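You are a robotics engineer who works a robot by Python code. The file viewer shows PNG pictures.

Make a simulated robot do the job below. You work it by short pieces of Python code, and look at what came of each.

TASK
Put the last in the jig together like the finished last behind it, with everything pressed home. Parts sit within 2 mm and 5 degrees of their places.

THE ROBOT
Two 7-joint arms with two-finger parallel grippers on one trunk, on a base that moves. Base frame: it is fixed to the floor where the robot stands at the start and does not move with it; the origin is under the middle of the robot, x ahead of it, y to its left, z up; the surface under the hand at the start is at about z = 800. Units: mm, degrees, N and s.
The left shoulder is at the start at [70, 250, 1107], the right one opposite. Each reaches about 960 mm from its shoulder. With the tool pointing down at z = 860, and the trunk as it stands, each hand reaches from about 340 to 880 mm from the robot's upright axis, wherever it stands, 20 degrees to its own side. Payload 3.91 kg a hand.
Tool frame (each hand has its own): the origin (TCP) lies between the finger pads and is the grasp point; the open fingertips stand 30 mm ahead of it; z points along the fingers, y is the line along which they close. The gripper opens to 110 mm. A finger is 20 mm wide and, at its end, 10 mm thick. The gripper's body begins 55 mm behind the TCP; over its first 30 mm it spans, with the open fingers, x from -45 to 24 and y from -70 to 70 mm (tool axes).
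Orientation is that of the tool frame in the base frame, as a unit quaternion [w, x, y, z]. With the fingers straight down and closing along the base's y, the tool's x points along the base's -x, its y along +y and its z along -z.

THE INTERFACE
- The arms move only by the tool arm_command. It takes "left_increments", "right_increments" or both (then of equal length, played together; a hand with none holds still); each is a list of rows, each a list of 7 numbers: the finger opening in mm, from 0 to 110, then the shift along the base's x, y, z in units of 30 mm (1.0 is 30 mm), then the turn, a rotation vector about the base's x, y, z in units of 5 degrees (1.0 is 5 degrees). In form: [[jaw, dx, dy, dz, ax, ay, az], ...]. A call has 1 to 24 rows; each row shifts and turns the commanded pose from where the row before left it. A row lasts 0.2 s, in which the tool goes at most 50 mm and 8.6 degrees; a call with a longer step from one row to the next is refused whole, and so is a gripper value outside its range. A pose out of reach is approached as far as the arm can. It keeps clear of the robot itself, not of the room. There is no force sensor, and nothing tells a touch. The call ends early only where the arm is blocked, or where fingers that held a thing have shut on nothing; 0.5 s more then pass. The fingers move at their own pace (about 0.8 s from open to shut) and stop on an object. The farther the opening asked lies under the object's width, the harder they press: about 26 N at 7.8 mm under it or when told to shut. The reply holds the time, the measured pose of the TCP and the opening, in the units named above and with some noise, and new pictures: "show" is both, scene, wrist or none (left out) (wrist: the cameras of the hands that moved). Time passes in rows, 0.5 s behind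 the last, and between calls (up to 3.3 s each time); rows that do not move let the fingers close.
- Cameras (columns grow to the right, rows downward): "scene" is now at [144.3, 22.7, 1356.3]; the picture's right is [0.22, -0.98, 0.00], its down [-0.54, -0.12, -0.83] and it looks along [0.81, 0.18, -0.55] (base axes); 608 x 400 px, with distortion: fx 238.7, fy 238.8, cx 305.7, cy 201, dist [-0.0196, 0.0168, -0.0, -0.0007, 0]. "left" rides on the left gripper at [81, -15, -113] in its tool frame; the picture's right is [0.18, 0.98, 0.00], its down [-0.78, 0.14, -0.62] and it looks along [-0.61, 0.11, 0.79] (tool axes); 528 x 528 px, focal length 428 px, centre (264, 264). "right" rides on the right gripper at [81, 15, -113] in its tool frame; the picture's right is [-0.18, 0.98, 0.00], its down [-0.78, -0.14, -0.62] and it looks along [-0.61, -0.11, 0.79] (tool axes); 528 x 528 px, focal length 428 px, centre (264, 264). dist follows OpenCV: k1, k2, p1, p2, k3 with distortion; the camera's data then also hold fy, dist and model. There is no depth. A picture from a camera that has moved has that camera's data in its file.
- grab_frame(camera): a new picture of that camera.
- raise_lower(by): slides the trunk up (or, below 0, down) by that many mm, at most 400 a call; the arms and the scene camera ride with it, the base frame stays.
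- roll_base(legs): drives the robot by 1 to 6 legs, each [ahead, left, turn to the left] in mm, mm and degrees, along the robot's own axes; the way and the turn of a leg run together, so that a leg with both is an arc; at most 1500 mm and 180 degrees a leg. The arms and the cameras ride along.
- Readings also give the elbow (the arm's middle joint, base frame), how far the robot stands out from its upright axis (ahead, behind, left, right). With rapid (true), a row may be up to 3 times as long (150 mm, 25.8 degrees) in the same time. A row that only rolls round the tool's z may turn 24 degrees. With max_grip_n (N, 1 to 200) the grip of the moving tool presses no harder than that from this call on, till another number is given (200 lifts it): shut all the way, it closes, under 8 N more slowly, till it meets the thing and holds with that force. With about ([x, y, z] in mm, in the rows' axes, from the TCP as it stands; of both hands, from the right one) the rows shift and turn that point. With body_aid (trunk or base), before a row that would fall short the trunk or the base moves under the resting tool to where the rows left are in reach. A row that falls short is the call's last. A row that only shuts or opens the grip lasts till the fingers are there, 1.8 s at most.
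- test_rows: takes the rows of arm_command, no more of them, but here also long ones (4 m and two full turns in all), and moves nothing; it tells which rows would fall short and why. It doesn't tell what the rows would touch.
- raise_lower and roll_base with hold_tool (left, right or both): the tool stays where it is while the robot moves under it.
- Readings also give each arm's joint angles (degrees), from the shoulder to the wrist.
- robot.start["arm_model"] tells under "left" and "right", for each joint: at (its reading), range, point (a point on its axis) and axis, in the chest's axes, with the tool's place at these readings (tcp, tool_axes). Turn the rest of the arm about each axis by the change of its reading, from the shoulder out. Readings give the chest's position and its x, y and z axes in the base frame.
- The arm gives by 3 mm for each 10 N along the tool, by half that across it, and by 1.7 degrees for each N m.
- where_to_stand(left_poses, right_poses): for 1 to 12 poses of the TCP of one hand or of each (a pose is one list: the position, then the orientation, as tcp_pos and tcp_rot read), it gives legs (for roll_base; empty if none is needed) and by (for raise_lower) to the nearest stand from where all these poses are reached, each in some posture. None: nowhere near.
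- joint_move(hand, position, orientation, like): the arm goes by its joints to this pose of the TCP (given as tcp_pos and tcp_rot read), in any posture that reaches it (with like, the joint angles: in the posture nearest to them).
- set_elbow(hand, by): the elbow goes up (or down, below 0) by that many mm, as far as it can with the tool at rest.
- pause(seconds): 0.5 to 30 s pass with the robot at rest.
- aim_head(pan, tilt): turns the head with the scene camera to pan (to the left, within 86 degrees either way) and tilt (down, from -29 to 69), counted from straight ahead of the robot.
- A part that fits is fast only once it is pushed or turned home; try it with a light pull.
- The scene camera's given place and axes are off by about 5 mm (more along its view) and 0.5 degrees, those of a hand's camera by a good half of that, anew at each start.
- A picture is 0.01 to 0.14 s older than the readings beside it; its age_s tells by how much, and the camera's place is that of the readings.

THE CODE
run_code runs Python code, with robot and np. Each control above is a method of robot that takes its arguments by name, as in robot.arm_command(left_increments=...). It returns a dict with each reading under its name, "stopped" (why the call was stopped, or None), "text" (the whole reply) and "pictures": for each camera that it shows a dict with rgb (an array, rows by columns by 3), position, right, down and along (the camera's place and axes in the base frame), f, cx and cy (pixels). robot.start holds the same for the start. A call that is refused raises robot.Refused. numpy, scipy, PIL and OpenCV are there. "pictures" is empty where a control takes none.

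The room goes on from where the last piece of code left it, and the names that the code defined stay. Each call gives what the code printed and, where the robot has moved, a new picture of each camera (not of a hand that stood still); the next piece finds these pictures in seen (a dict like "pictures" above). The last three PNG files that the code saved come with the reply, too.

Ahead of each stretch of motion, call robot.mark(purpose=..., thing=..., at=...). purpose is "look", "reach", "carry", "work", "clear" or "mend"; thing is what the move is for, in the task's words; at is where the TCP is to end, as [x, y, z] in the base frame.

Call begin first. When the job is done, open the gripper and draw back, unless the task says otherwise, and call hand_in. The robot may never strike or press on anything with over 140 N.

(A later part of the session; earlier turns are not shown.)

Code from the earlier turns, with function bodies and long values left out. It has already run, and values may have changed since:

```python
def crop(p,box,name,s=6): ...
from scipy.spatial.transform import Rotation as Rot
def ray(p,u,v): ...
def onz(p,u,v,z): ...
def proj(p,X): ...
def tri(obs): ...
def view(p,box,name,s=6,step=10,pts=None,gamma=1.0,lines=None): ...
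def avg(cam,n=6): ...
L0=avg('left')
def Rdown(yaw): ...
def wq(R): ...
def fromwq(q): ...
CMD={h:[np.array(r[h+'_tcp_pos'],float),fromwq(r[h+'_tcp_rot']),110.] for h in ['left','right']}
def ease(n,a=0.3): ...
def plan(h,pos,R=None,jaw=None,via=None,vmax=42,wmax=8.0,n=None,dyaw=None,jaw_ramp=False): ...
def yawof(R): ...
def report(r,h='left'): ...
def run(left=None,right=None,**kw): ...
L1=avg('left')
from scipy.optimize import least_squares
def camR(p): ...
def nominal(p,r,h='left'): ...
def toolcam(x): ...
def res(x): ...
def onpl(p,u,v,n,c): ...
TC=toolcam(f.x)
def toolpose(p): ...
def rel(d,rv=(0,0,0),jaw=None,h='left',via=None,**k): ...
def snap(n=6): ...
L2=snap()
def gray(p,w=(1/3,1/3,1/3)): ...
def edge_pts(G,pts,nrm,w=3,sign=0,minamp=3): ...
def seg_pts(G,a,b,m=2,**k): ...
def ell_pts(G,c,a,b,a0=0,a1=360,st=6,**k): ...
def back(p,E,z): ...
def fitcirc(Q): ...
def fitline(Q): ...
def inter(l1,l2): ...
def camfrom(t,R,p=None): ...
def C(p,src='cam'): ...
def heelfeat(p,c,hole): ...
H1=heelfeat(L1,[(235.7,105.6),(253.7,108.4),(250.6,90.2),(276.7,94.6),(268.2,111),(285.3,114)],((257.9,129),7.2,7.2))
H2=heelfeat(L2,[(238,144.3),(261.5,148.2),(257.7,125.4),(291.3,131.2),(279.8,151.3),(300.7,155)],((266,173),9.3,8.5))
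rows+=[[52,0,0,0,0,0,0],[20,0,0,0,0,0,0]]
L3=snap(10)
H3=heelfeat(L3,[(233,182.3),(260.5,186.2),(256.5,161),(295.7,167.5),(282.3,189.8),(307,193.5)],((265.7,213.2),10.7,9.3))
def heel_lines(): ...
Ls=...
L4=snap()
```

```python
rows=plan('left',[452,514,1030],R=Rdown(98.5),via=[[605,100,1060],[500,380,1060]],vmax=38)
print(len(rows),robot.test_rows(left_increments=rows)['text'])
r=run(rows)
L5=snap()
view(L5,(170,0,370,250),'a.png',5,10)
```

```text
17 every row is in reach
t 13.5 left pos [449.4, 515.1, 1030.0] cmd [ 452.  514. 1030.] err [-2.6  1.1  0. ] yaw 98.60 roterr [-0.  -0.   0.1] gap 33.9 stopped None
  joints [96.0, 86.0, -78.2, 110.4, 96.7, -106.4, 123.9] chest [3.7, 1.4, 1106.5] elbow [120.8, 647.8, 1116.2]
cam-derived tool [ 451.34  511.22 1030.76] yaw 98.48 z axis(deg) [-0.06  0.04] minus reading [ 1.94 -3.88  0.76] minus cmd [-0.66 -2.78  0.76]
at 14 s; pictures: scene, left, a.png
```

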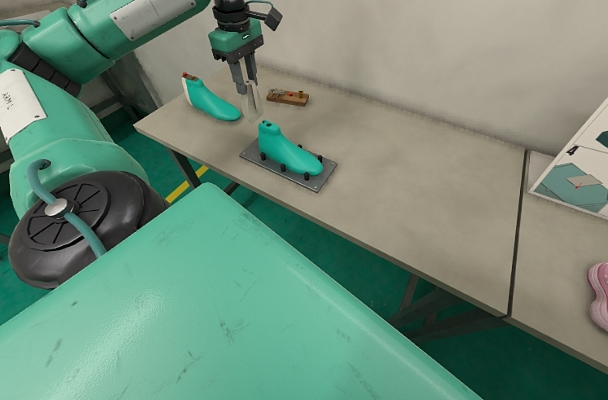

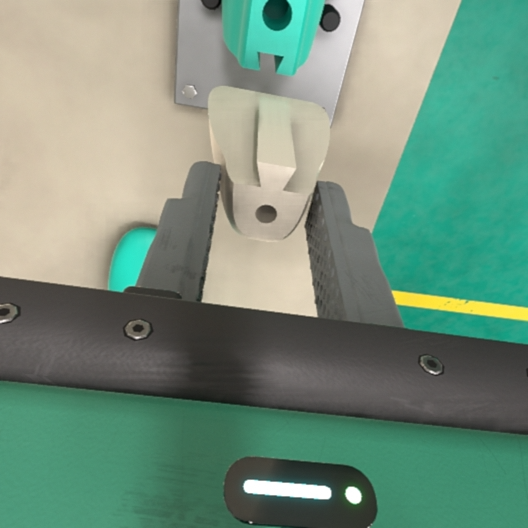

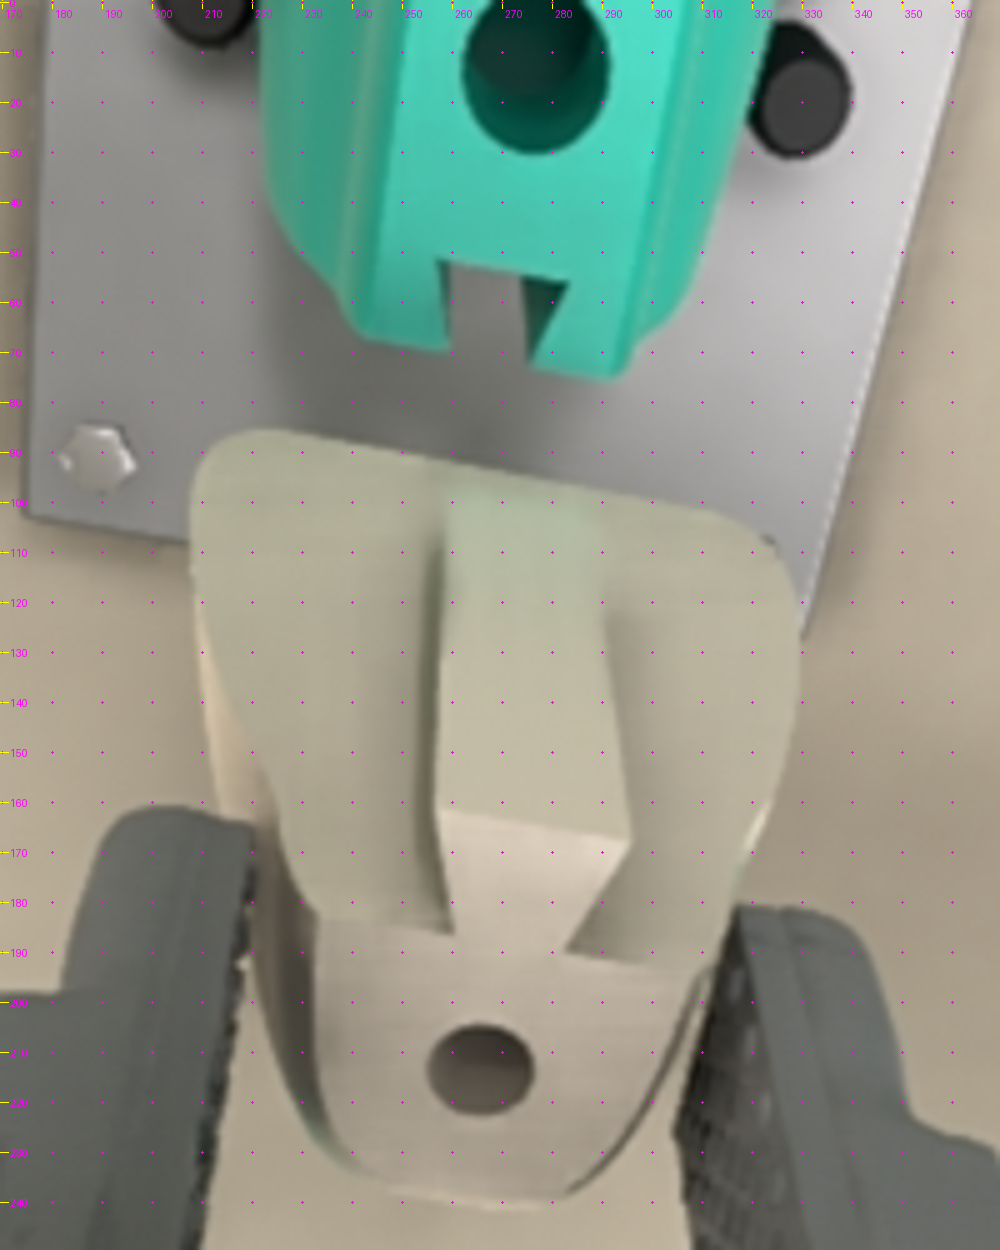

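```python
def groovefeat(p,c,hole):
    G=gray(p,(-0.3,1,0))
    Ls=[fitline(seg_pts(G,c[i],c[i+1],w=2)) for i in range(5)]
    return dict(cor=np.array([inter(Ls[i],Ls[i+1]) for i in range(4)]),face=np.r_[seg_pts(G,c[0],c[1]),seg_pts(G,c[4],c[5])],bot=seg_pts(G,c[2],c[3]),hole=ell_pts(G,*hole))
G0=groovefeat(L0,[(251,103.5),(250.7,89.6),(238,94),(237.8,72.4),(251,77),(251,62.5)],((210.5,82.6),10.8,11.3))
G5=groovefeat(L5,[(243,67.5),(259.5,70),(256.8,51.3),(283.5,56),(275.7,73),(292,75.5)],((276.7,13.5),15,17,-40,220))
L0['cmd']=(np.array([453.4,502.6,1088.9]),Rdown(0))
def ang(l,ref=0): return (np.degrees(np.arctan2(l[1][1],l[1][0]))-ref+90)%180-90+ref
def gprint(p,G,z,src='cmd'):
    c=C(p,src); Q=back(c,G['cor'],z); fl=fitline(back(c,G['face'],z)); h=fitcirc(back(c,G['hole'],z))
    m=(Q[0]+Q[3])[:2]/2; b=(Q[1]+Q[2])[:2]/2; d=(m+b)/2-h[:2]
    print(z,'hole',h,'mouth',m,'bot',b,'wide %.2f narrow %.2f'%(np.linalg.norm(Q[1]-Q[2]),np.linalg.norm(Q[0]-Q[3])),'hole-face %.2f'%np.linalg.norm(m-h[:2]),'face ang %.2f axis %.2f'%(ang(fl),np.degrees(np.arctan2(d[1],d[0]))))
for z in [900,905,910]:
    gprint(L0,G0,z); gprint(L5,G5,z)
print('jig bolt',tri([(C(L0,'cmd'),305.4,111.7),(C(L5,'cmd'),189.2,91.2)]))
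print('jig corner',tri([(C(L0,'cmd'),316.5,122.5),(C(L5,'cmd'),174.3,102.8)]))
c5=C(L5,'cmd')
for a,b in [((178.3,3),(175,98)),((362,5),(330,122))]: print(ang(fitline(back(c5,seg_pts(gray(L5),a,b),806)),90))
print(ang(fitline(back(C(L0,'cmd'),seg_pts(gray(L0),(22,117.5),(312,122.4)),806)),90))
view(L5,(195,75,340,250),'a.png',7,10,gamma=2)
g=gray(L4); view(np.repeat(np.clip((g-130)*4,0,255)[...,None],3,2),(195,75,340,250),'b.png',7,10)
```

```text
900 hole [462.51 467.96  14.27   0.05] mouth [458.07 494.6 ] bot [459.56 486.03] wide 13.71 narrow 7.96 hole-face 27.01 face ang 8.60 axis 99.39
900 hole [460.71 468.72  14.58   0.03] mouth [456.46 495.55] bot [457.8  486.78] wide 13.89 narrow 8.58 hole-face 27.17 face ang 9.20 axis 99.06
905 hole [461.07 468.29  14.03   0.05] mouth [456.7  494.49] bot [458.17 486.07] wide 13.48 narrow 7.83 hole-face 26.56 face ang 8.59 axis 99.39
905 hole [461.06 468.12  14.28   0.03] mouth [456.9 494.4] bot [458.22 485.81] wide 13.61 narrow 8.40 hole-face 26.61 face ang 9.21 axis 99.06
910 hole [459.64 468.63  13.8    0.05] mouth [455.34 494.38] bot [456.79 486.1 ] wide 13.25 narrow 7.70 hole-face 26.11 face ang 8.60 axis 99.39
910 hole [461.42 467.52  13.98   0.03] mouth [457.34 493.25] bot [458.63 484.83] wide 13.32 narrow 8.22 hole-face 26.05 face ang 9.21 axis 99.06
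jig bolt (array([499.72, 550.15, 803.95]), [[-0.1, -0.1], [-0.1, 0.1]])
jig corner (array([508.99, 563.59, 800.21]), [[0.1, 0.1], [0.1, -0.1]])
99.2373095923329
99.24810108024931
99.10906565648915
at 14 s; pictures: a.png, b.png
```

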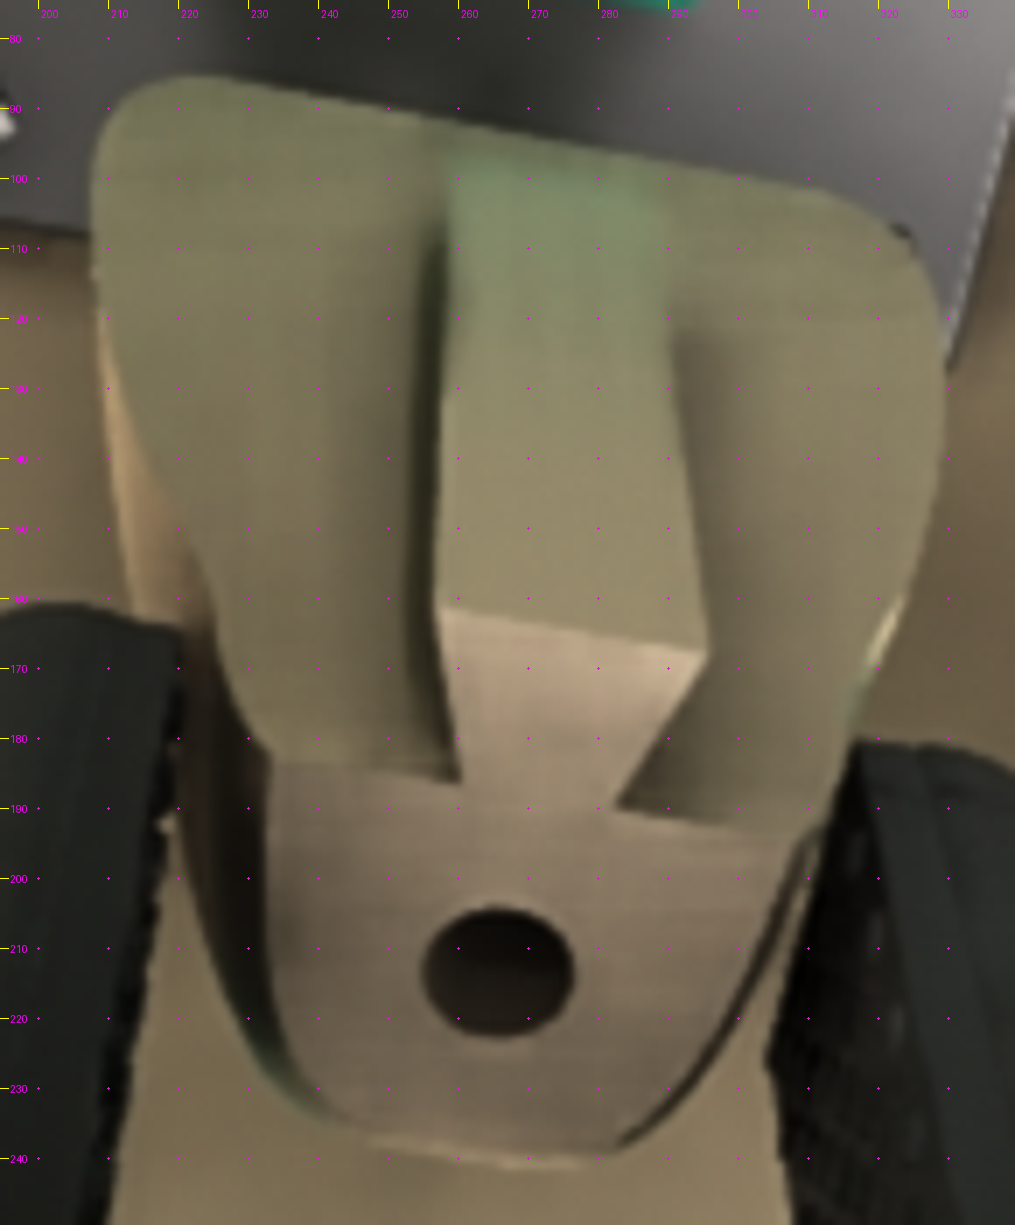

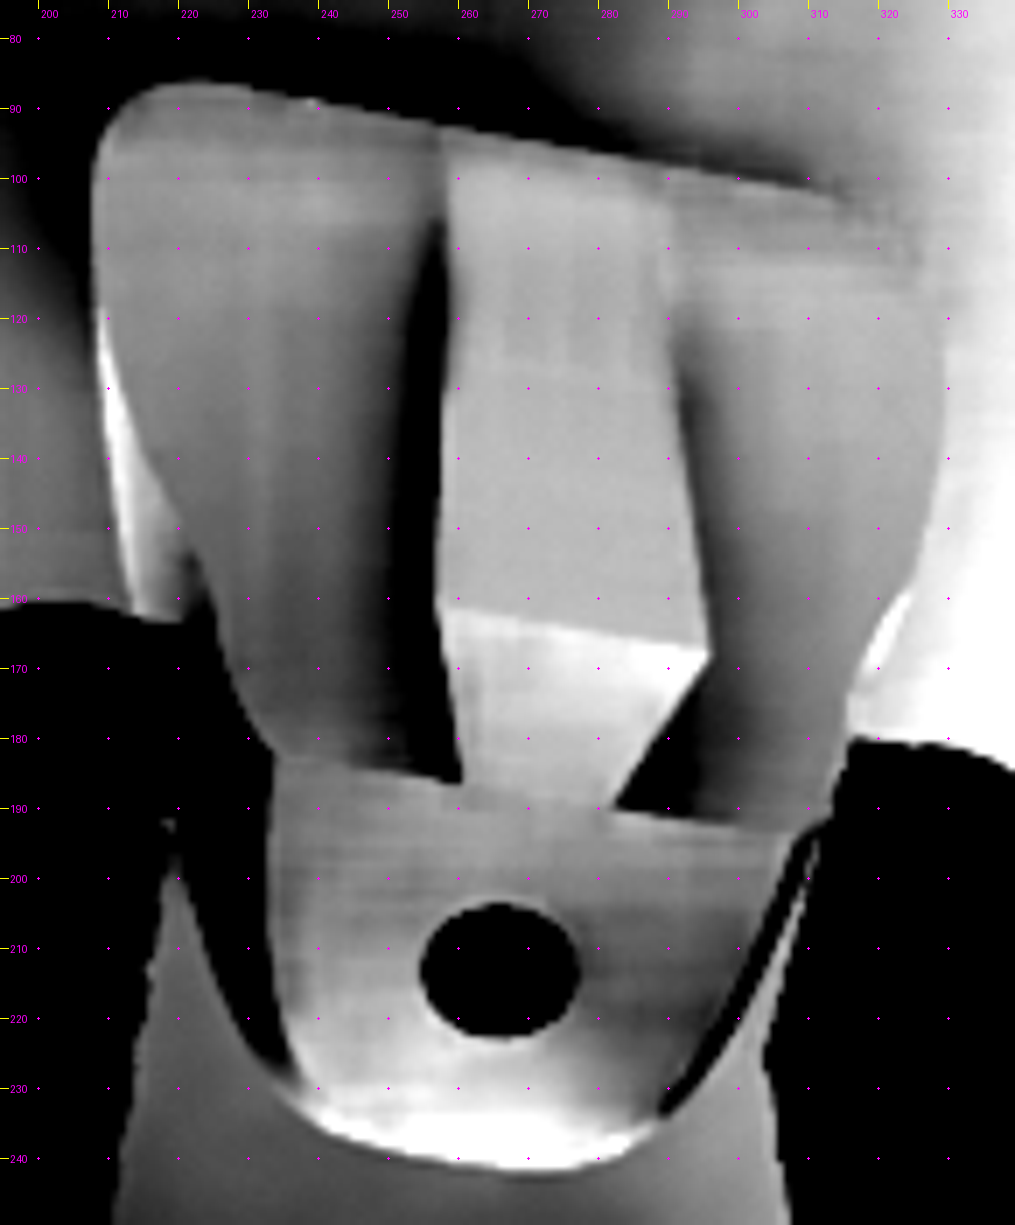

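```python
c2=C(L2,'cmd'); c1=C(L1,'cmd')
b2=seg_pts(gray(L2),(236,73),(300,84)); b1=seg_pts(gray(L1),(234,55.5),(250,58))
b2=b2[(b2[:,0]<255)|(b2[:,0]>288)]
print('depth of bottom',np.array([onpl(c2,u,v,[0,1,0],72.86)[2]-899 for u,v in b2]).round(1), np.mean([onpl(c1,u,v,[0,1,0],73.05)[2]-899 for u,v in b1]))
def poly_pts(G,P_,**k): return np.concatenate([e for e in [seg_pts(G,P_[i],P_[i+1],m=0.5,**k) for i in range(len(P_)-1)] if len(e)])
def heelpose(p,D=100,bottom=True):
    G=gray(p)
    H=heelfeat(p,[(233,182.3),(260.5,186.2),(256.5,161),(295.7,167.5),(282.3,189.8),(300,192.5)],((265.7,213.2),10.7,9.3))
    bt=seg_pts(G,(240,88.3),(298,99))
    lf=poly_pts(G,[(230,86.3),(222,85.2),(214,87),(209.5,92),(207.5,100),(207.5,106)])
    rt=poly_pts(G,[(306,100.5),(313,102),(320,106)]);rt=np.r_[rt,poly_pts(G,[(326,112),(328.7,120)]),poly_pts(G,[(329.5,130),(328.7,142)],minamp=1.5)]
    def tolocal(x,E,n):
        R=Rot.from_rotvec(np.radians(x[3:6])); nn=R.apply(n)
        return R.inv().apply(np.array([onpl(TC,u,v,nn,nn@x[:3]) for u,v in E])-x[:3])
    def res(x):
        R=Rot.from_rotvec(np.radians(x[3:6]))
        h=tolocal(x,H['hole'],[0,0,1]); c=tolocal(x,H['cor'],[0,0,1]); fa=tolocal(x,H['face'],[0,0,1])
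        b=tolocal(x,bt,[1,0,0]); l=tolocal(x,lf,[1,0,0]); r_=tolocal(x,rt,[1,0,0])
        pol=lambda q:(np.arctan2((q[:,2]-60)*.3,np.abs(q[:,1])-10),np.hypot((q[:,2]-60)*.3,np.abs(q[:,1])-10))
        al,rl=pol(l);ar,rr_=pol(r_);o=np.argsort(ar)
        sy=rl-np.interp(al,ar[o],rr_[o])
        return np.r_[(np.hypot(h[:,0]+9.83,h[:,1])-3.6)/.3,(c[:,:2]-[(0,-3.62),(8.45,-6.36),(8.45,6.36),(0,3.62)]).ravel()/.1,fa[:,0]/.3,(b[:,2]-D)/2,sy[4:]/.4,(x[2]-13.0)/.5]
    f_=least_squares(res,[12,0,13,0,0,0],loss='soft_l1'); return f_.x,f_.fun.std()
for D in [99,100,101]: print(D,heelpose(L5,D))
```

```text
depth of bottom [ -99.5  -99.3  -99.5  -99.7  -99.9 -100.  -100.   -99.5  -99.6  -99.9 -100.1 -100.3  -99.9  -99.4  -99.4  -99.5  -99.1  -98.4 -100.3 -100.  -100.1
 -100.3 -100.5 -100.4  -99.4  -99.7  -99.7  -99.7] -100.86850673838514
99 (array([12.31, -0.06, 12.72, -0.11,  0.48,  0.07]), np.float64(0.24844360375493998))
100 (array([12.27, -0.05, 12.81, -0.14,  0.33,  0.07]), np.float64(0.24515700199476415))
101 (array([12.23, -0.04, 12.89, -0.18,  0.17,  0.06]), np.float64(0.2436296601146064))
at 14 s; pictures: none, as the robot has not moved
```

```python
hx,_=heelpose(L5); Rh=Rot.from_rotvec(np.radians(hx[3:]))
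RL=Rdown(99.2); toe=RL.apply([1,0,0]); lat=RL.apply([0,1,0])
mouth=np.array([456.9,494.4,905])
Rt=RL*Rh.inv()
def heel_tcp(back_,up,side=0): return mouth-toe*back_+lat*side+[0,0,up]-Rt.apply(hx[:3])
r=run(plan('left',heel_tcp(1.5,73),R=Rt,via=[heel_tcp(3,100)],vmax=14))
L6=snap()
view(L6,(195,15,345,160),'a.png',7,10)
```

```text
t 14.7 left pos [452.3, 508.8, 991.0] cmd [454.62 507.9  990.88] err [-2.32  0.9   0.12] yaw 99.57 roterr [-0.18  0.1   0.3 ] gap 33.9 stopped None
  joints [92.0, 86.5, -80.2, 112.1, 94.3, -100.8, 125.5] chest [3.7, 1.4, 1106.5] elbow [110.3, 649.3, 1111.2]
cam-derived tool [455.41 505.23 990.52] yaw 99.56 z axis(deg) [0.19 0.25] minus reading [ 3.11 -3.57 -0.48] minus cmd [ 0.8  -2.67 -0.36]
at 15 s; pictures: scene, left, a.png
```

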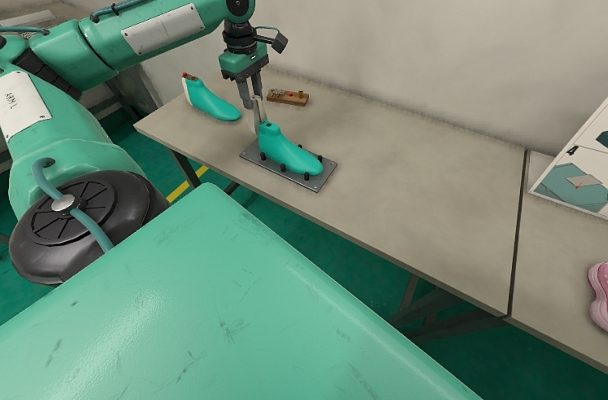

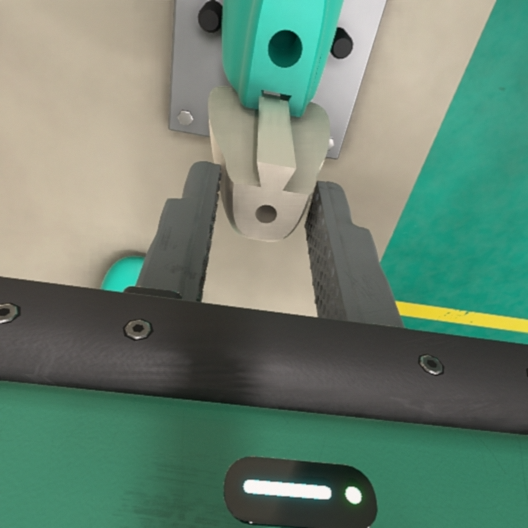

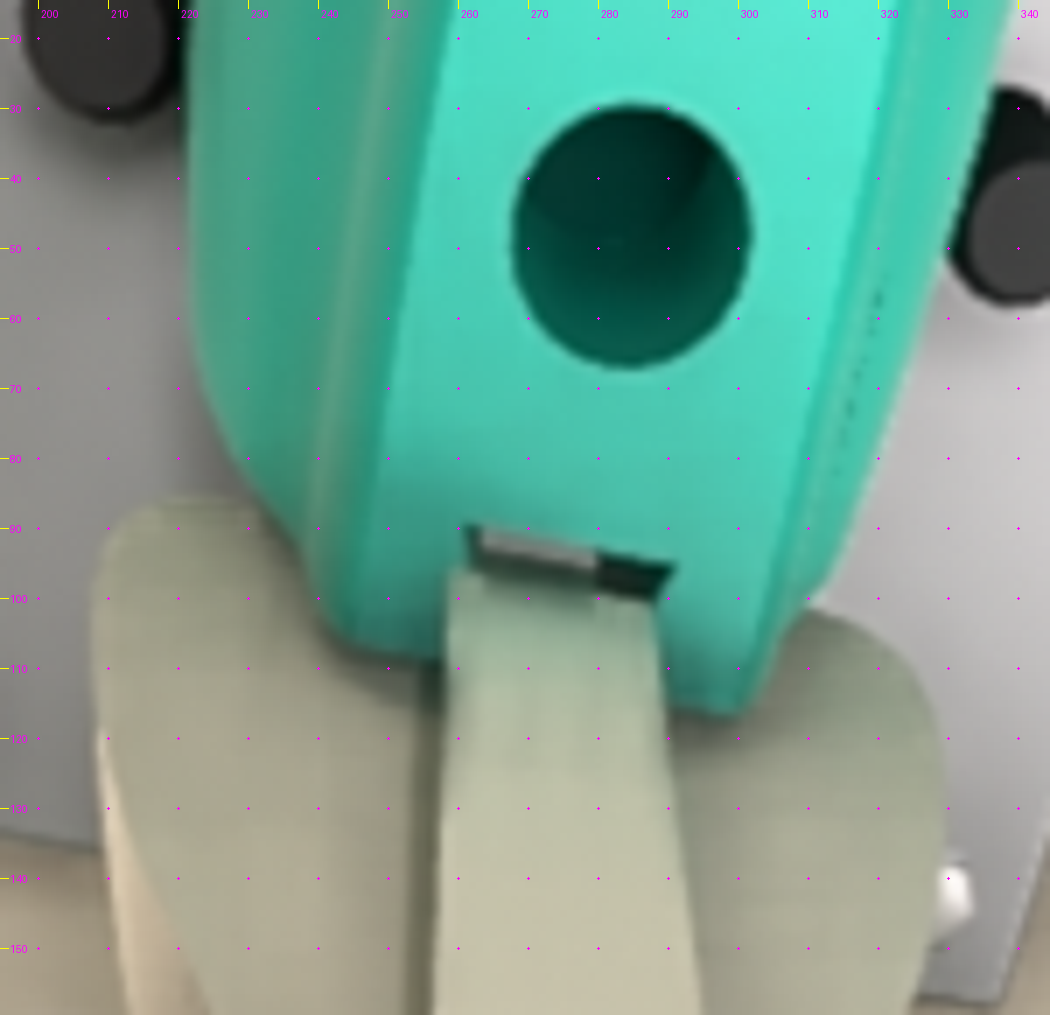

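```python
c6=C(L6,'cmd'); G=gray(L6,(-0.3,1,0))
h6=ell_pts(G,(284.7,48.3),17,19); bt=seg_pts(G,(261,89.3),(291,95))
for z in [903,905,907]:
    h=fitcirc(back(c6,h6,z)); print(z,h,fitcirc(back(c5,G5['hole'],z)))
loc=lambda X:np.array([(X-mouth)@toe,(X-mouth)@lat,(X-mouth)@[0,0,1]])
print('hole',loc(np.r_[fitcirc(back(c6,h6,905))[:2],905]),'groove bottom',loc(back(c6,bt,905).mean(0)),'corners',loc(onz(c6,260.7,89.1,905)),loc(onz(c6,291.5,95,905)))
print('face',loc(onz(c6,295,116.3,905)),loc(onz(c6,252,108.3,905)))
Gr=gray(L6,(1,0,0))
el=seg_pts(Gr,(258.5,96),(258.2,108),m=1); er=seg_pts(Gr,(287.7,101),(289.7,115),m=1)
for a in [6.5,7,7.5]:
    print(a,[loc(onpl(c6,u,v,toe,toe@mouth+a)) for u,v in [(258.5,95.3),(287.6,100.7),el.mean(0),er.mean(0)]])
Ls=[proj(TC,hx[:3]+Rh.apply(np.array(l,float))) for l in heel_lines()]
view(L6,(235,75,315,130),'a.png',14,5,lines=Ls)
```

```text
903 [459.38 469.28  14.59   0.03] [460.92 468.36  14.4    0.03]
905 [459.6  468.92  14.45   0.03] [461.06 468.12  14.28   0.03]
907 [459.82 468.56  14.3    0.03] [461.2  467.88  14.16   0.03]
hole [25.58  1.41  0.  ] groove bottom [7.17 1.2  0.  ] corners [ 7.67 -5.64  0.  ] [7.64 8.4  0.  ]
face [-1.42 12.09  0.  ] [-1.38 -8.07  0.  ]
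6.5 [array([ 6.5 , -6.37,  5.49]), array([6.5 , 6.63, 5.4 ]), array([ 6.5 , -6.3 , 14.48]), array([ 6.5 ,  6.58, 14.98])]
7 [array([ 7.  , -6.44,  7.15]), array([7.  , 6.45, 7.07]), array([ 7.  , -6.37, 16.07]), array([ 7.  ,  6.4 , 16.57])]
7.5 [array([ 7.5 , -6.5 ,  8.82]), array([7.5 , 6.27, 8.73]), array([ 7.5 , -6.44, 17.66]), array([ 7.5 ,  6.22, 18.15])]
at 15 s; pictures: a.png
```

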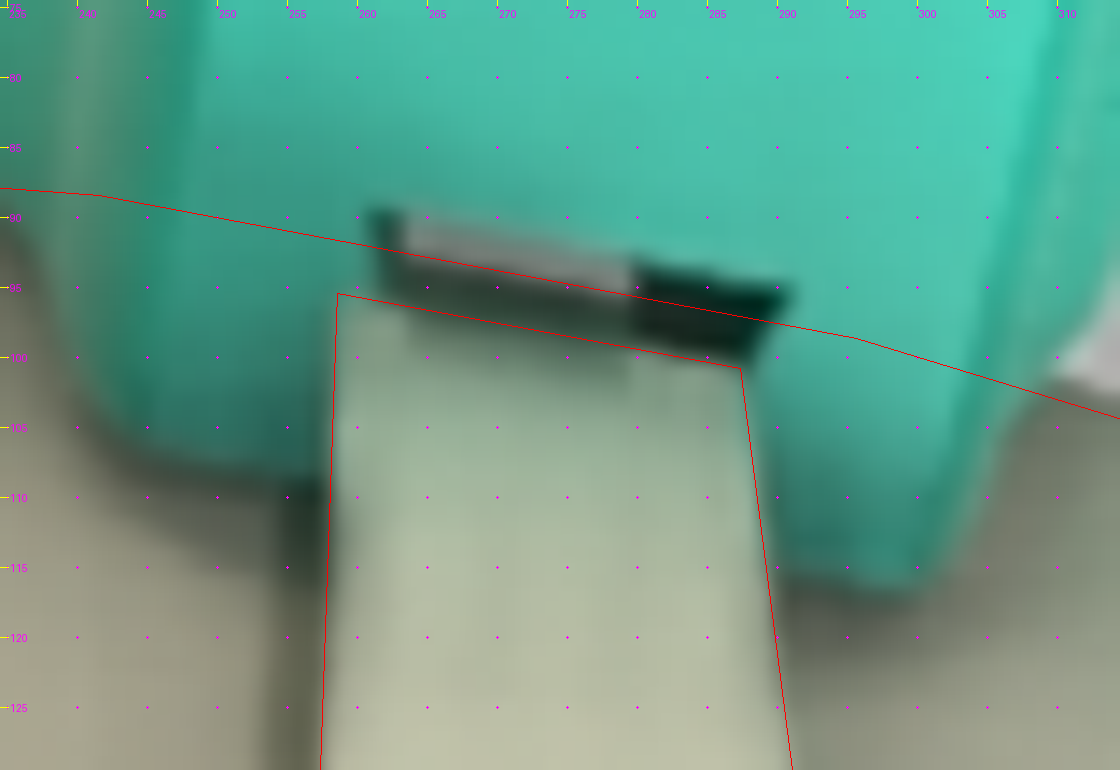

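```python
def lin(p,w=(1/3,1/3,1/3)): return (255*(np.asarray(p['rgb'],float)/255)**2.2)@np.array(w)
def Z(n=1): return [[CMD['left'][2],0,0,0,0,0,0]]*n
r=run(plan('left',heel_tcp(1.2,69,1.3),R=Rt,n=2)+Z(1))
L7=snap()
view(L7,(235,75,315,130),'a.png',14,5,lines=Ls)
c7=C(L7,'cmd')
for p,c,e in [(L0,C(L0,'cmd'),((210.5,82.6),10.8,11.3)),(L5,c5,((276.7,13.5),15,17,-40,220)),(L6,c6,((284.7,48.3),17,19)),(L7,c7,((281.5,51.5),17.3,19.2))]:
    h=fitcirc(back(c,ell_pts(lin(p,(0,1,0)),*e,w=4,sign=1),905)); print(h,loc(np.r_[h[:2],905]))
```

```text
t 15.5 left pos [452.6, 507.8, 987.6] cmd [453.38 507.4  986.88] err [-0.78  0.4   0.72] yaw 99.57 roterr [-0.17 -0.06  0.3 ] gap 33.9 stopped None
  joints [91.7, 86.6, -80.3, 112.4, 94.2, -100.4, 125.7] chest [3.7, 1.5, 1106.5] elbow [112.0, 649.6, 1110.0]
cam-derived tool [454.21 505.14 987.15] yaw 99.51 z axis(deg) [0.05 0.14] minus reading [ 1.61 -2.66 -0.45] minus cmd [ 0.83 -2.26  0.26]
[460.97 468.31  14.48   0.04] [26.41  0.15  0.  ]
[461.07 468.07  14.55   0.04] [26.66  0.09  0.  ]
[459.6  468.87  14.67   0.04] [25.63  1.42  0.  ]
[458.89 469.26  14.62   0.04] [25.13  2.05  0.  ]
at 16 s; pictures: scene, a.png
```

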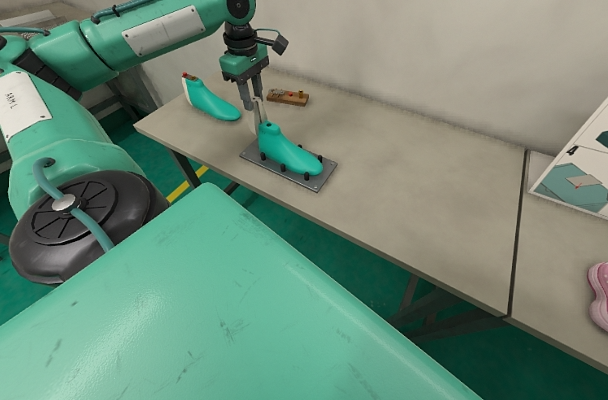

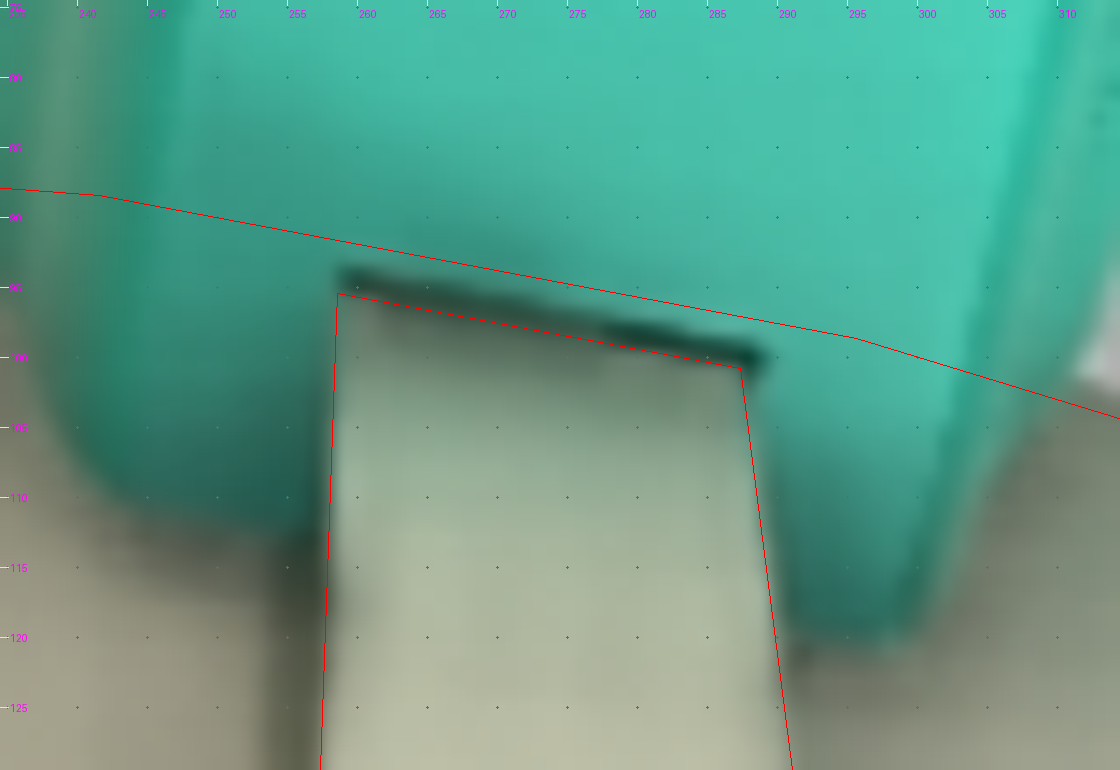

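```python
r=run(plan('left',heel_tcp(1.4,59,1.7),R=Rt,n=4)+Z(1))
L8=snap(); c8=C(L8,'cmd')
view(L8,(195,35,345,245),'a.png',6,10,lines=Ls)
def findhole(p,X,d,w=4,sign=1,wts=(0,1,0),a0=0,a1=360,c=None,**k):
    c=c or C(p,'cmd'); X=np.array(X,float); G=lin(p,wts)
    for ww in (w,2.5):
        t=np.radians(np.arange(a0,a1,5)); Rr=toolpose(c)[1]; U=Rr.apply(np.c_[np.cos(t),np.sin(t),0*t]); U[:,2]=0
        A=proj(c,X+U*d/2); B=proj(c,X+U*(d/2+.1)); N=(B-A)/np.linalg.norm(B-A,axis=1)[:,None]
        E=edge_pts(G,A,N,w=ww,sign=sign,**k); h=fitcirc(back(c,E,X[2])); X[:2]=h[:2]; d=h[2]
    return h,E
h,_=findhole(L8,[458.9,469.3,905],14.6); print(h,loc(np.r_[h[:2],905]))
```

```text
t 16.6 left pos [449.4, 506.6, 976.2] cmd [452.95 507.53 976.88] err [-3.55 -0.93 -0.68] yaw 99.66 roterr [-0.17 -0.06  0.39] gap 33.9 stopped None
  joints [90.6, 87.1, -80.8, 113.2, 93.5, -98.7, 125.9] chest [3.7, 1.5, 1106.5] elbow [110.6, 650.9, 1109.8]
cam-derived tool [451.82 503.62 977.11] yaw 99.48 z axis(deg) [0.14 0.23] minus reading [ 2.42 -2.98  0.91] minus cmd [-1.13 -3.91  0.23]
[459.31 470.77  14.66   0.03] [23.71  1.39  0.  ]
at 17 s; pictures: scene, left, a.png
```

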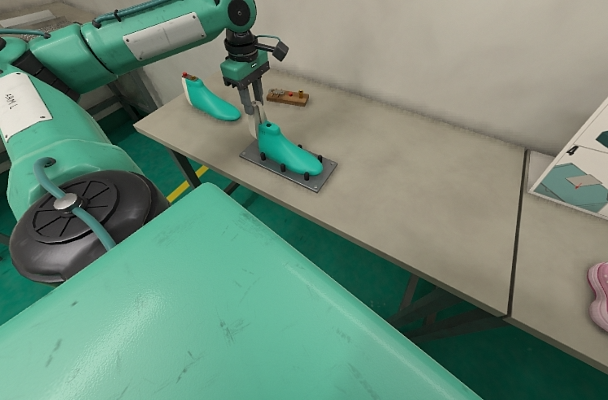

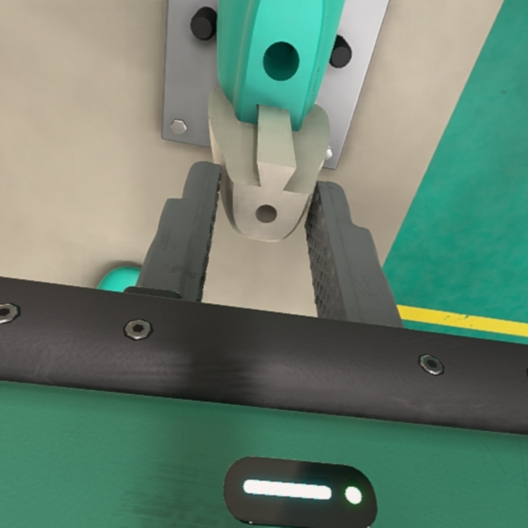

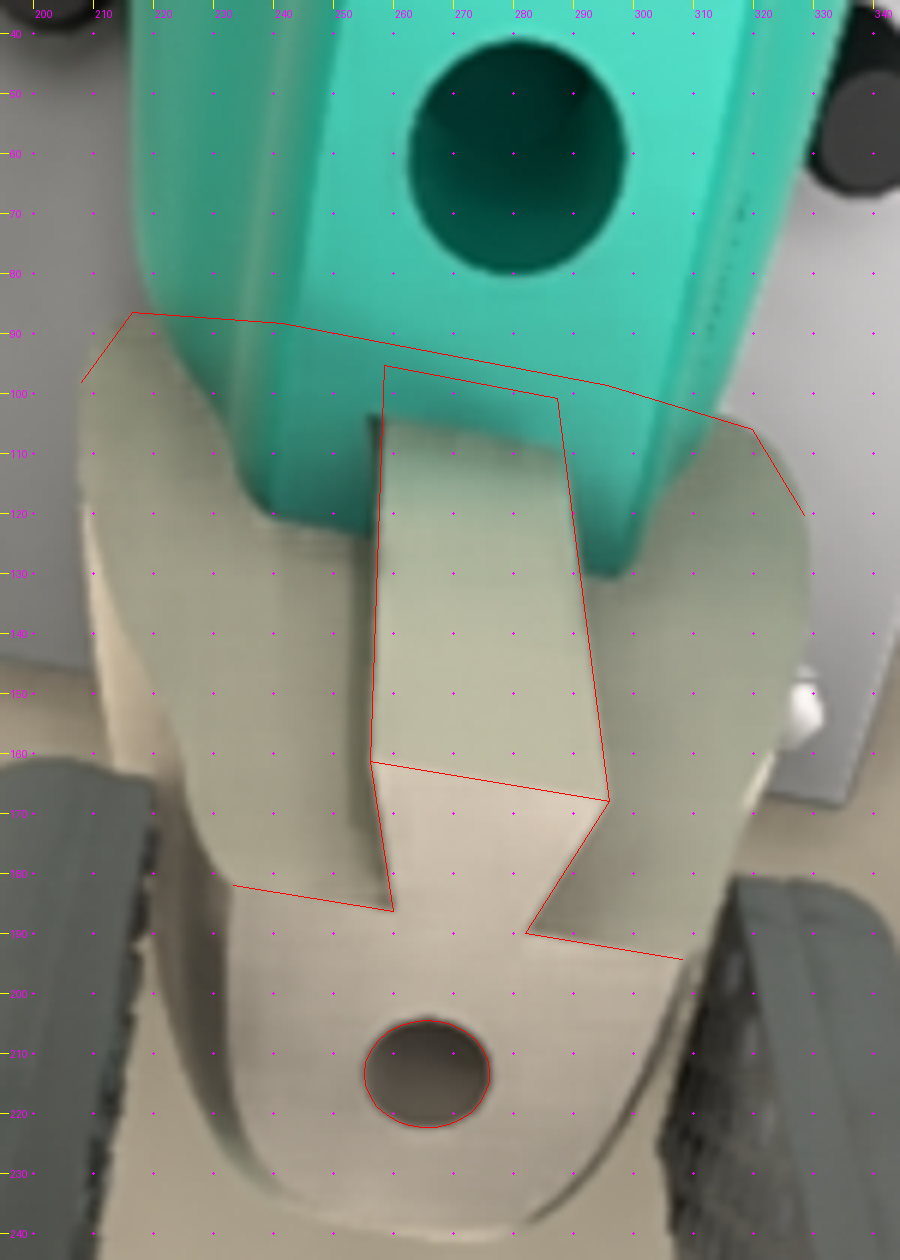

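```python
for p in [L5,L6,L7,L8]:
    c=C(p,'cmd')
    out=[]
    for X in [onz(c5,330,21,826),onz(c6,209,18,826)]:
        try:
            h,_=findhole(p,X,12,wts=(1,0,0),a0=180-50 if X[0]<460 else 130,a1=180+50 if X[0]<460 else 300,minamp=1); out.append((loc(np.r_[h[:2],826]),h[2].round(2)))
        except Exception as e: out.append(None)
    h,_=findhole(p,[499.72,550.15,804],11,wts=(1,1,1),sign=-1,minamp=1,w=6)
    print(out,loc(np.r_[h[:2],804]))
print(heelpose(L5)[0])
im=np.concatenate([p['rgb'][0:250,150:370] for p in (L6,L7,L8)],1); view(im,(0,0,660,250),'a.png',2,20)
d=np.clip(128+(L8['rgb']-L7['rgb'])*2,0,255); view(d,(160,0,360,250),'b.png',4,20)
```

```text
[(array([ 18.96,  38.37, -79.  ]), np.float64(14.24)), (array([ 18.65, -38.6 , -79.  ]), np.float64(13.87))] [ -48.06  -51.33 -101.  ]
[(array([ 17.56,  39.84, -79.  ]), np.float64(13.81)), (array([ 17.84, -37.35, -79.  ]), np.float64(14.19))] [ -49.77  -50.26 -101.  ]
[(array([ 16.75,  40.52, -79.  ]), np.float64(13.54)), (array([ 17.45, -36.39, -79.  ]), np.float64(14.24))] [ -50.    -49.47 -101.  ]
[(array([ 11.76,  24.57, -79.  ]), np.float64(18.48)), (array([ 16.08, -37.92, -79.  ]), np.float64(14.13))] [ -51.34  -50.86 -101.  ]
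[12.27 -0.05 12.81 -0.14  0.33  0.07]
at 17 s; pictures: a.png, b.png
```

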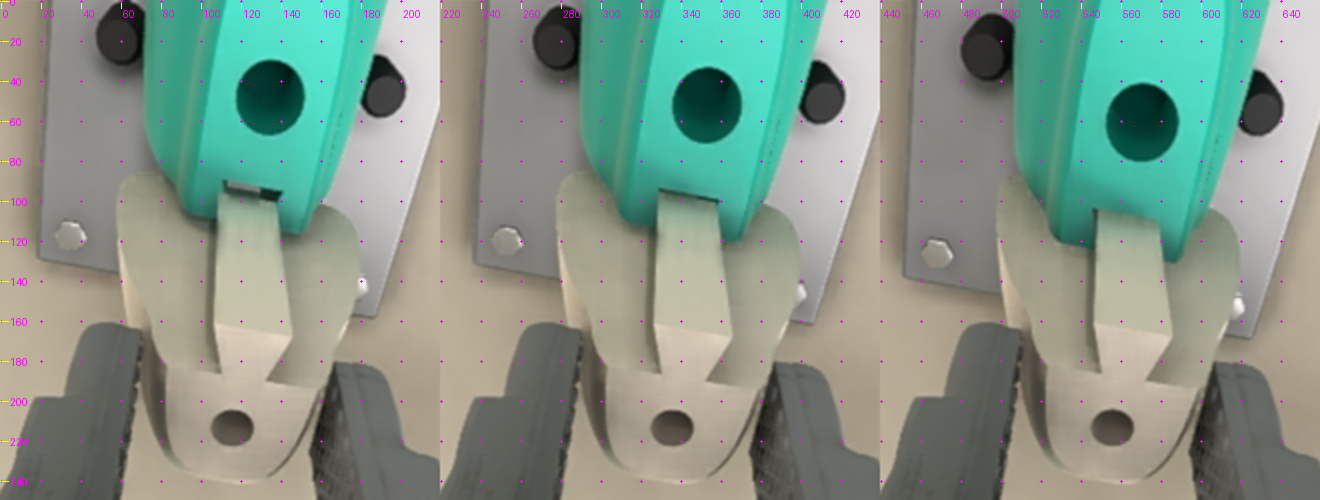

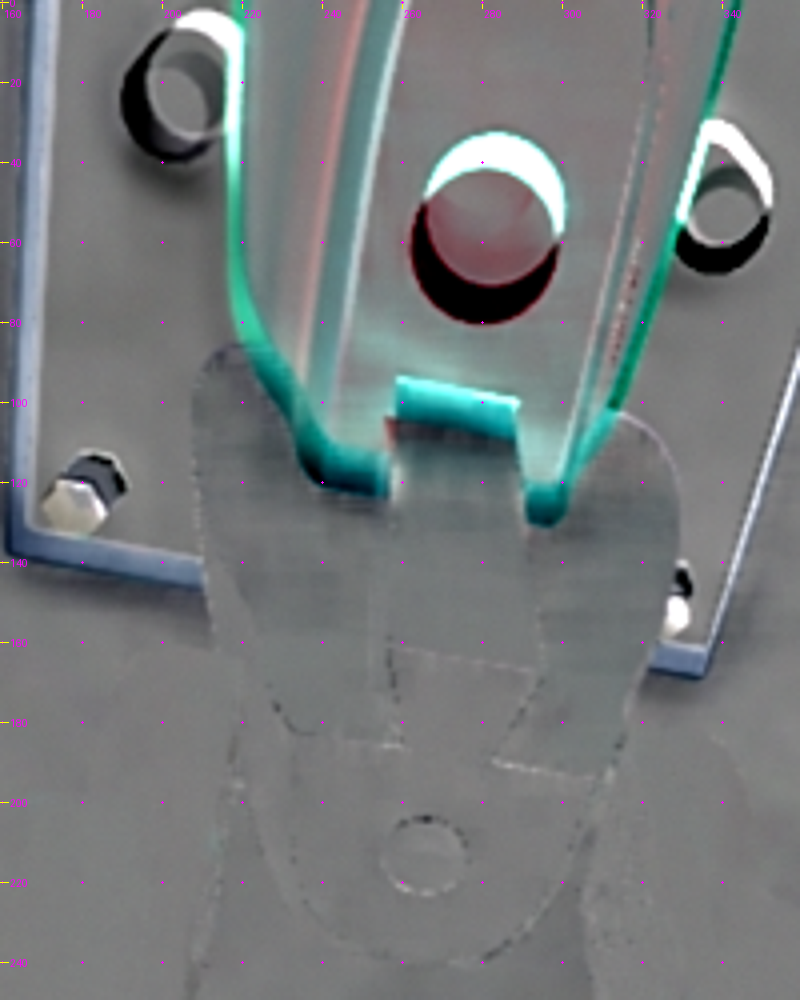

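```python
r=run(plan('left',heel_tcp(2.2,18,1.2),R=Rt,via=[heel_tcp(2.2,50,1.2)],vmax=7)+Z(1))
L9=snap(); c9=C(L9,'cmd')
view(L9,(195,55,345,250),'a.png',6,10,lines=Ls)
h,_=findhole(L9,[459.3,470.5,905],14.6,w=7); print(h,loc(np.r_[h[:2],905]))
```

```text
t 18.5 left pos [453.2, 508.7, 937.0] cmd [453.32 508.4  935.88] err [-0.12  0.3   1.12] yaw 99.49 roterr [-0.18  0.1   0.23] gap 33.9 stopped None
  joints [86.5, 87.5, -83.0, 113.3, 91.0, -93.1, 125.4] chest [3.6, 1.4, 1106.5] elbow [105.5, 650.5, 1108.6]
cam-derived tool [454.12 502.98 935.74] yaw 99.53 z axis(deg) [0.12 0.17] minus reading [ 0.92 -5.72 -1.26] minus cmd [ 0.8  -5.42 -0.14]
[458.52 470.89  14.82   0.02] [23.47  2.16  0.  ]
at 19 s; pictures: scene, left, a.png
```

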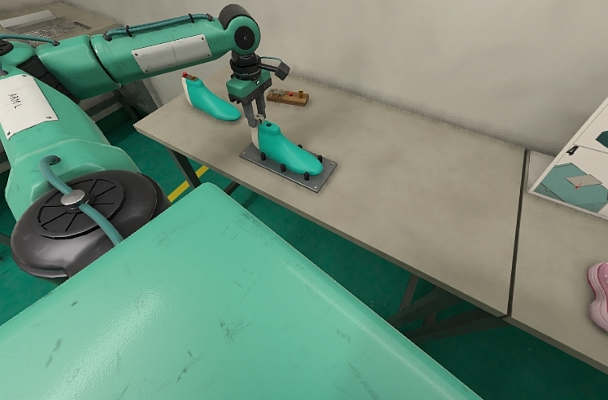

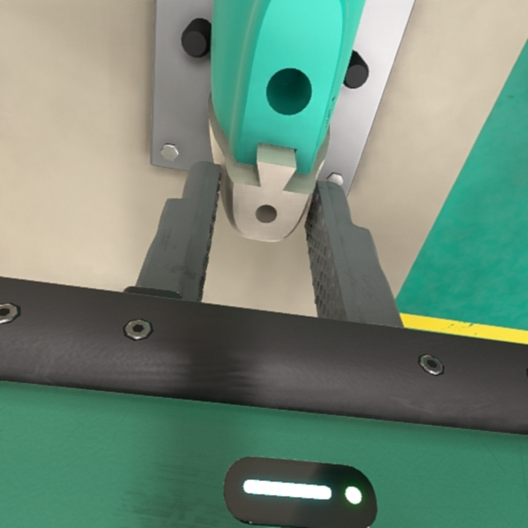

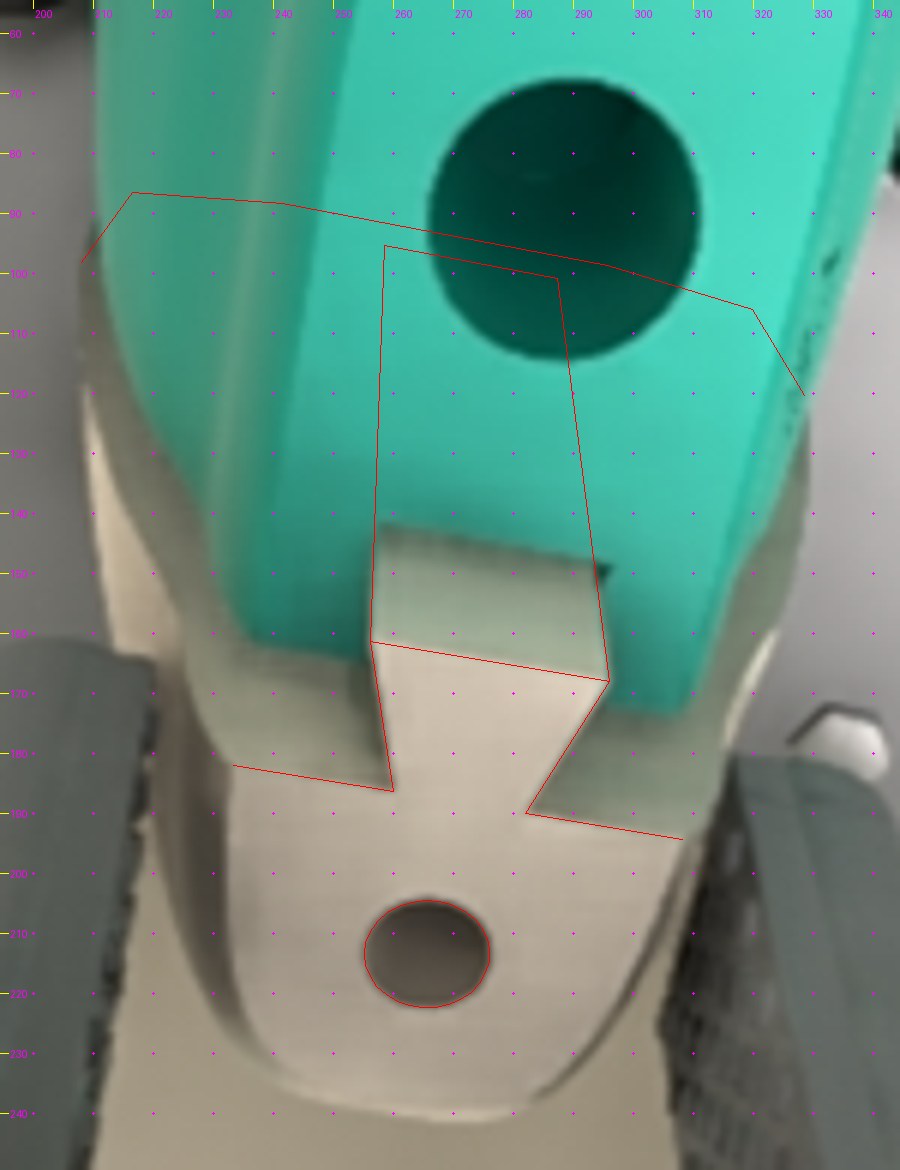

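```python
robot.mark(purpose="work",thing="heel of the last",at=[float(v) for v in heel_tcp(2.5,-4,1.6)])
r=run(plan('left',heel_tcp(2.5,-2,1.6),R=Rt,vmax=5)+Z(1))
L10=snap(); c10=C(L10,'cmd')
view(L10,(195,75,345,250),'a.png',6,10)
h,_=findhole(L10,[458.5,470.9,905],14.8,w=7); print(h,loc(np.r_[h[:2],905]))
```

```text
t 20.0 left pos [451.3, 506.9, 922.9] cmd [452.88 508.63 915.88] err [-1.58 -1.73  7.02] yaw 99.57 roterr [-0.33 -0.07  0.3 ] gap 33.8 stopped None
  joints [84.9, 87.6, -83.7, 113.3, 90.1, -91.0, 125.3] chest [2.0, -0.5, 1106.7] elbow [107.0, 649.0, 1104.1]
cam-derived tool [452.76 505.14 921.91] yaw 99.64 z axis(deg) [0.27 0.12] minus reading [ 1.46 -1.76 -0.99] minus cmd [-0.12 -3.5   6.03]
[459.48 469.89  14.21   0.03] [24.61  1.37  0.  ]
at 20 s; pictures: scene, left, a.png
```

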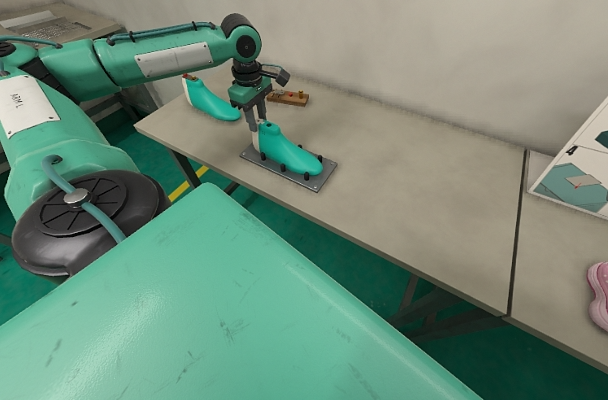

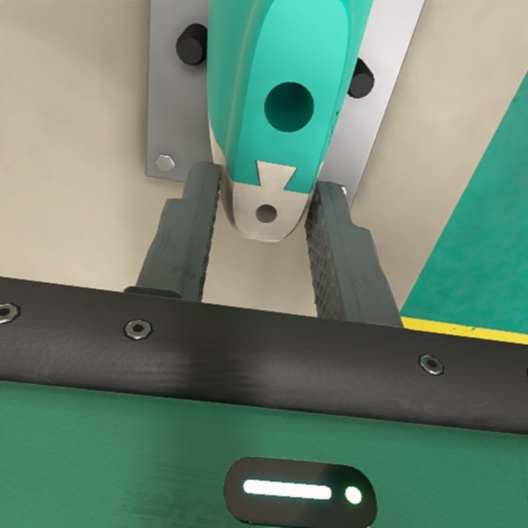

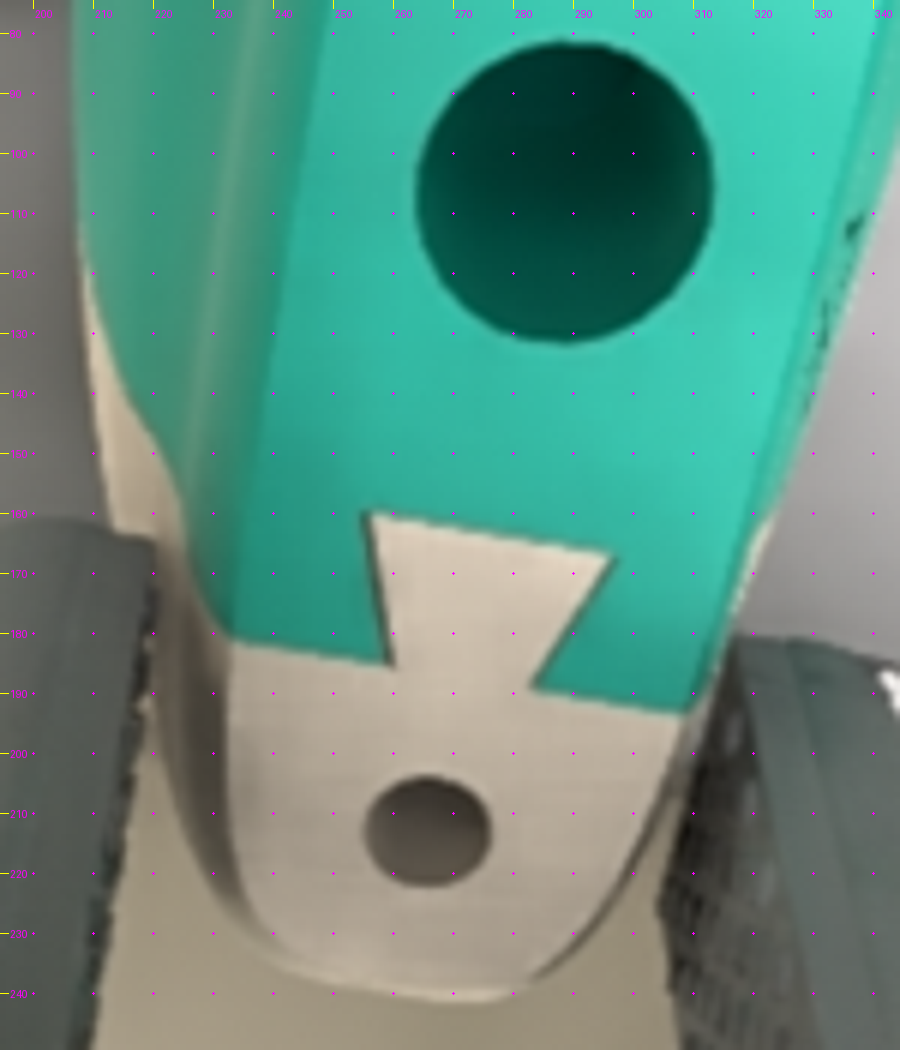

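```python
view(L10,(222,150,322,230),'a.png',12,10,lines=Ls)
view(L10,(222,150,322,230),'b.png',12,10)
for p in (L5,L7,L9,L10):
    E=ell_pts(lin(p),(265.7,213.2),10.7,9.3); print(fitcirc(back(TC,E,12.8)))
for z in [12.8,13.8]:
    E=ell_pts(lin(L10,(0,1,0)),(288.5,106.5),25,25.3); print(z,fitcirc(back(TC,E,z)))
for p,e in [(L5,[461,468.1]),(L6,[459.6,468.9]),(L7,[458.9,469.2]),(L8,[459.3,470.7]),(L9,[458.5,470.9])]:
    print(findhole(p,e+[908],14.5,w=6)[0])
```

```text
[ 2.5  -0.05  7.37  0.03]
[ 2.48 -0.06  7.38  0.04]
[ 2.54 -0.05  7.37  0.03]
[ 2.65 -0.04  7.4   0.04]
12.8 [38.7  -0.01 14.45  0.03]
13.8 [38.39  0.11 14.56  0.03]
[461.28 467.73  14.34   0.09]
[459.93 468.33  14.45   0.04]
[459.22 468.69  14.39   0.04]
[459.65 470.15  14.42   0.03]
[458.97 470.11  14.51   0.02]
at 20 s; pictures: a.png, b.png
```

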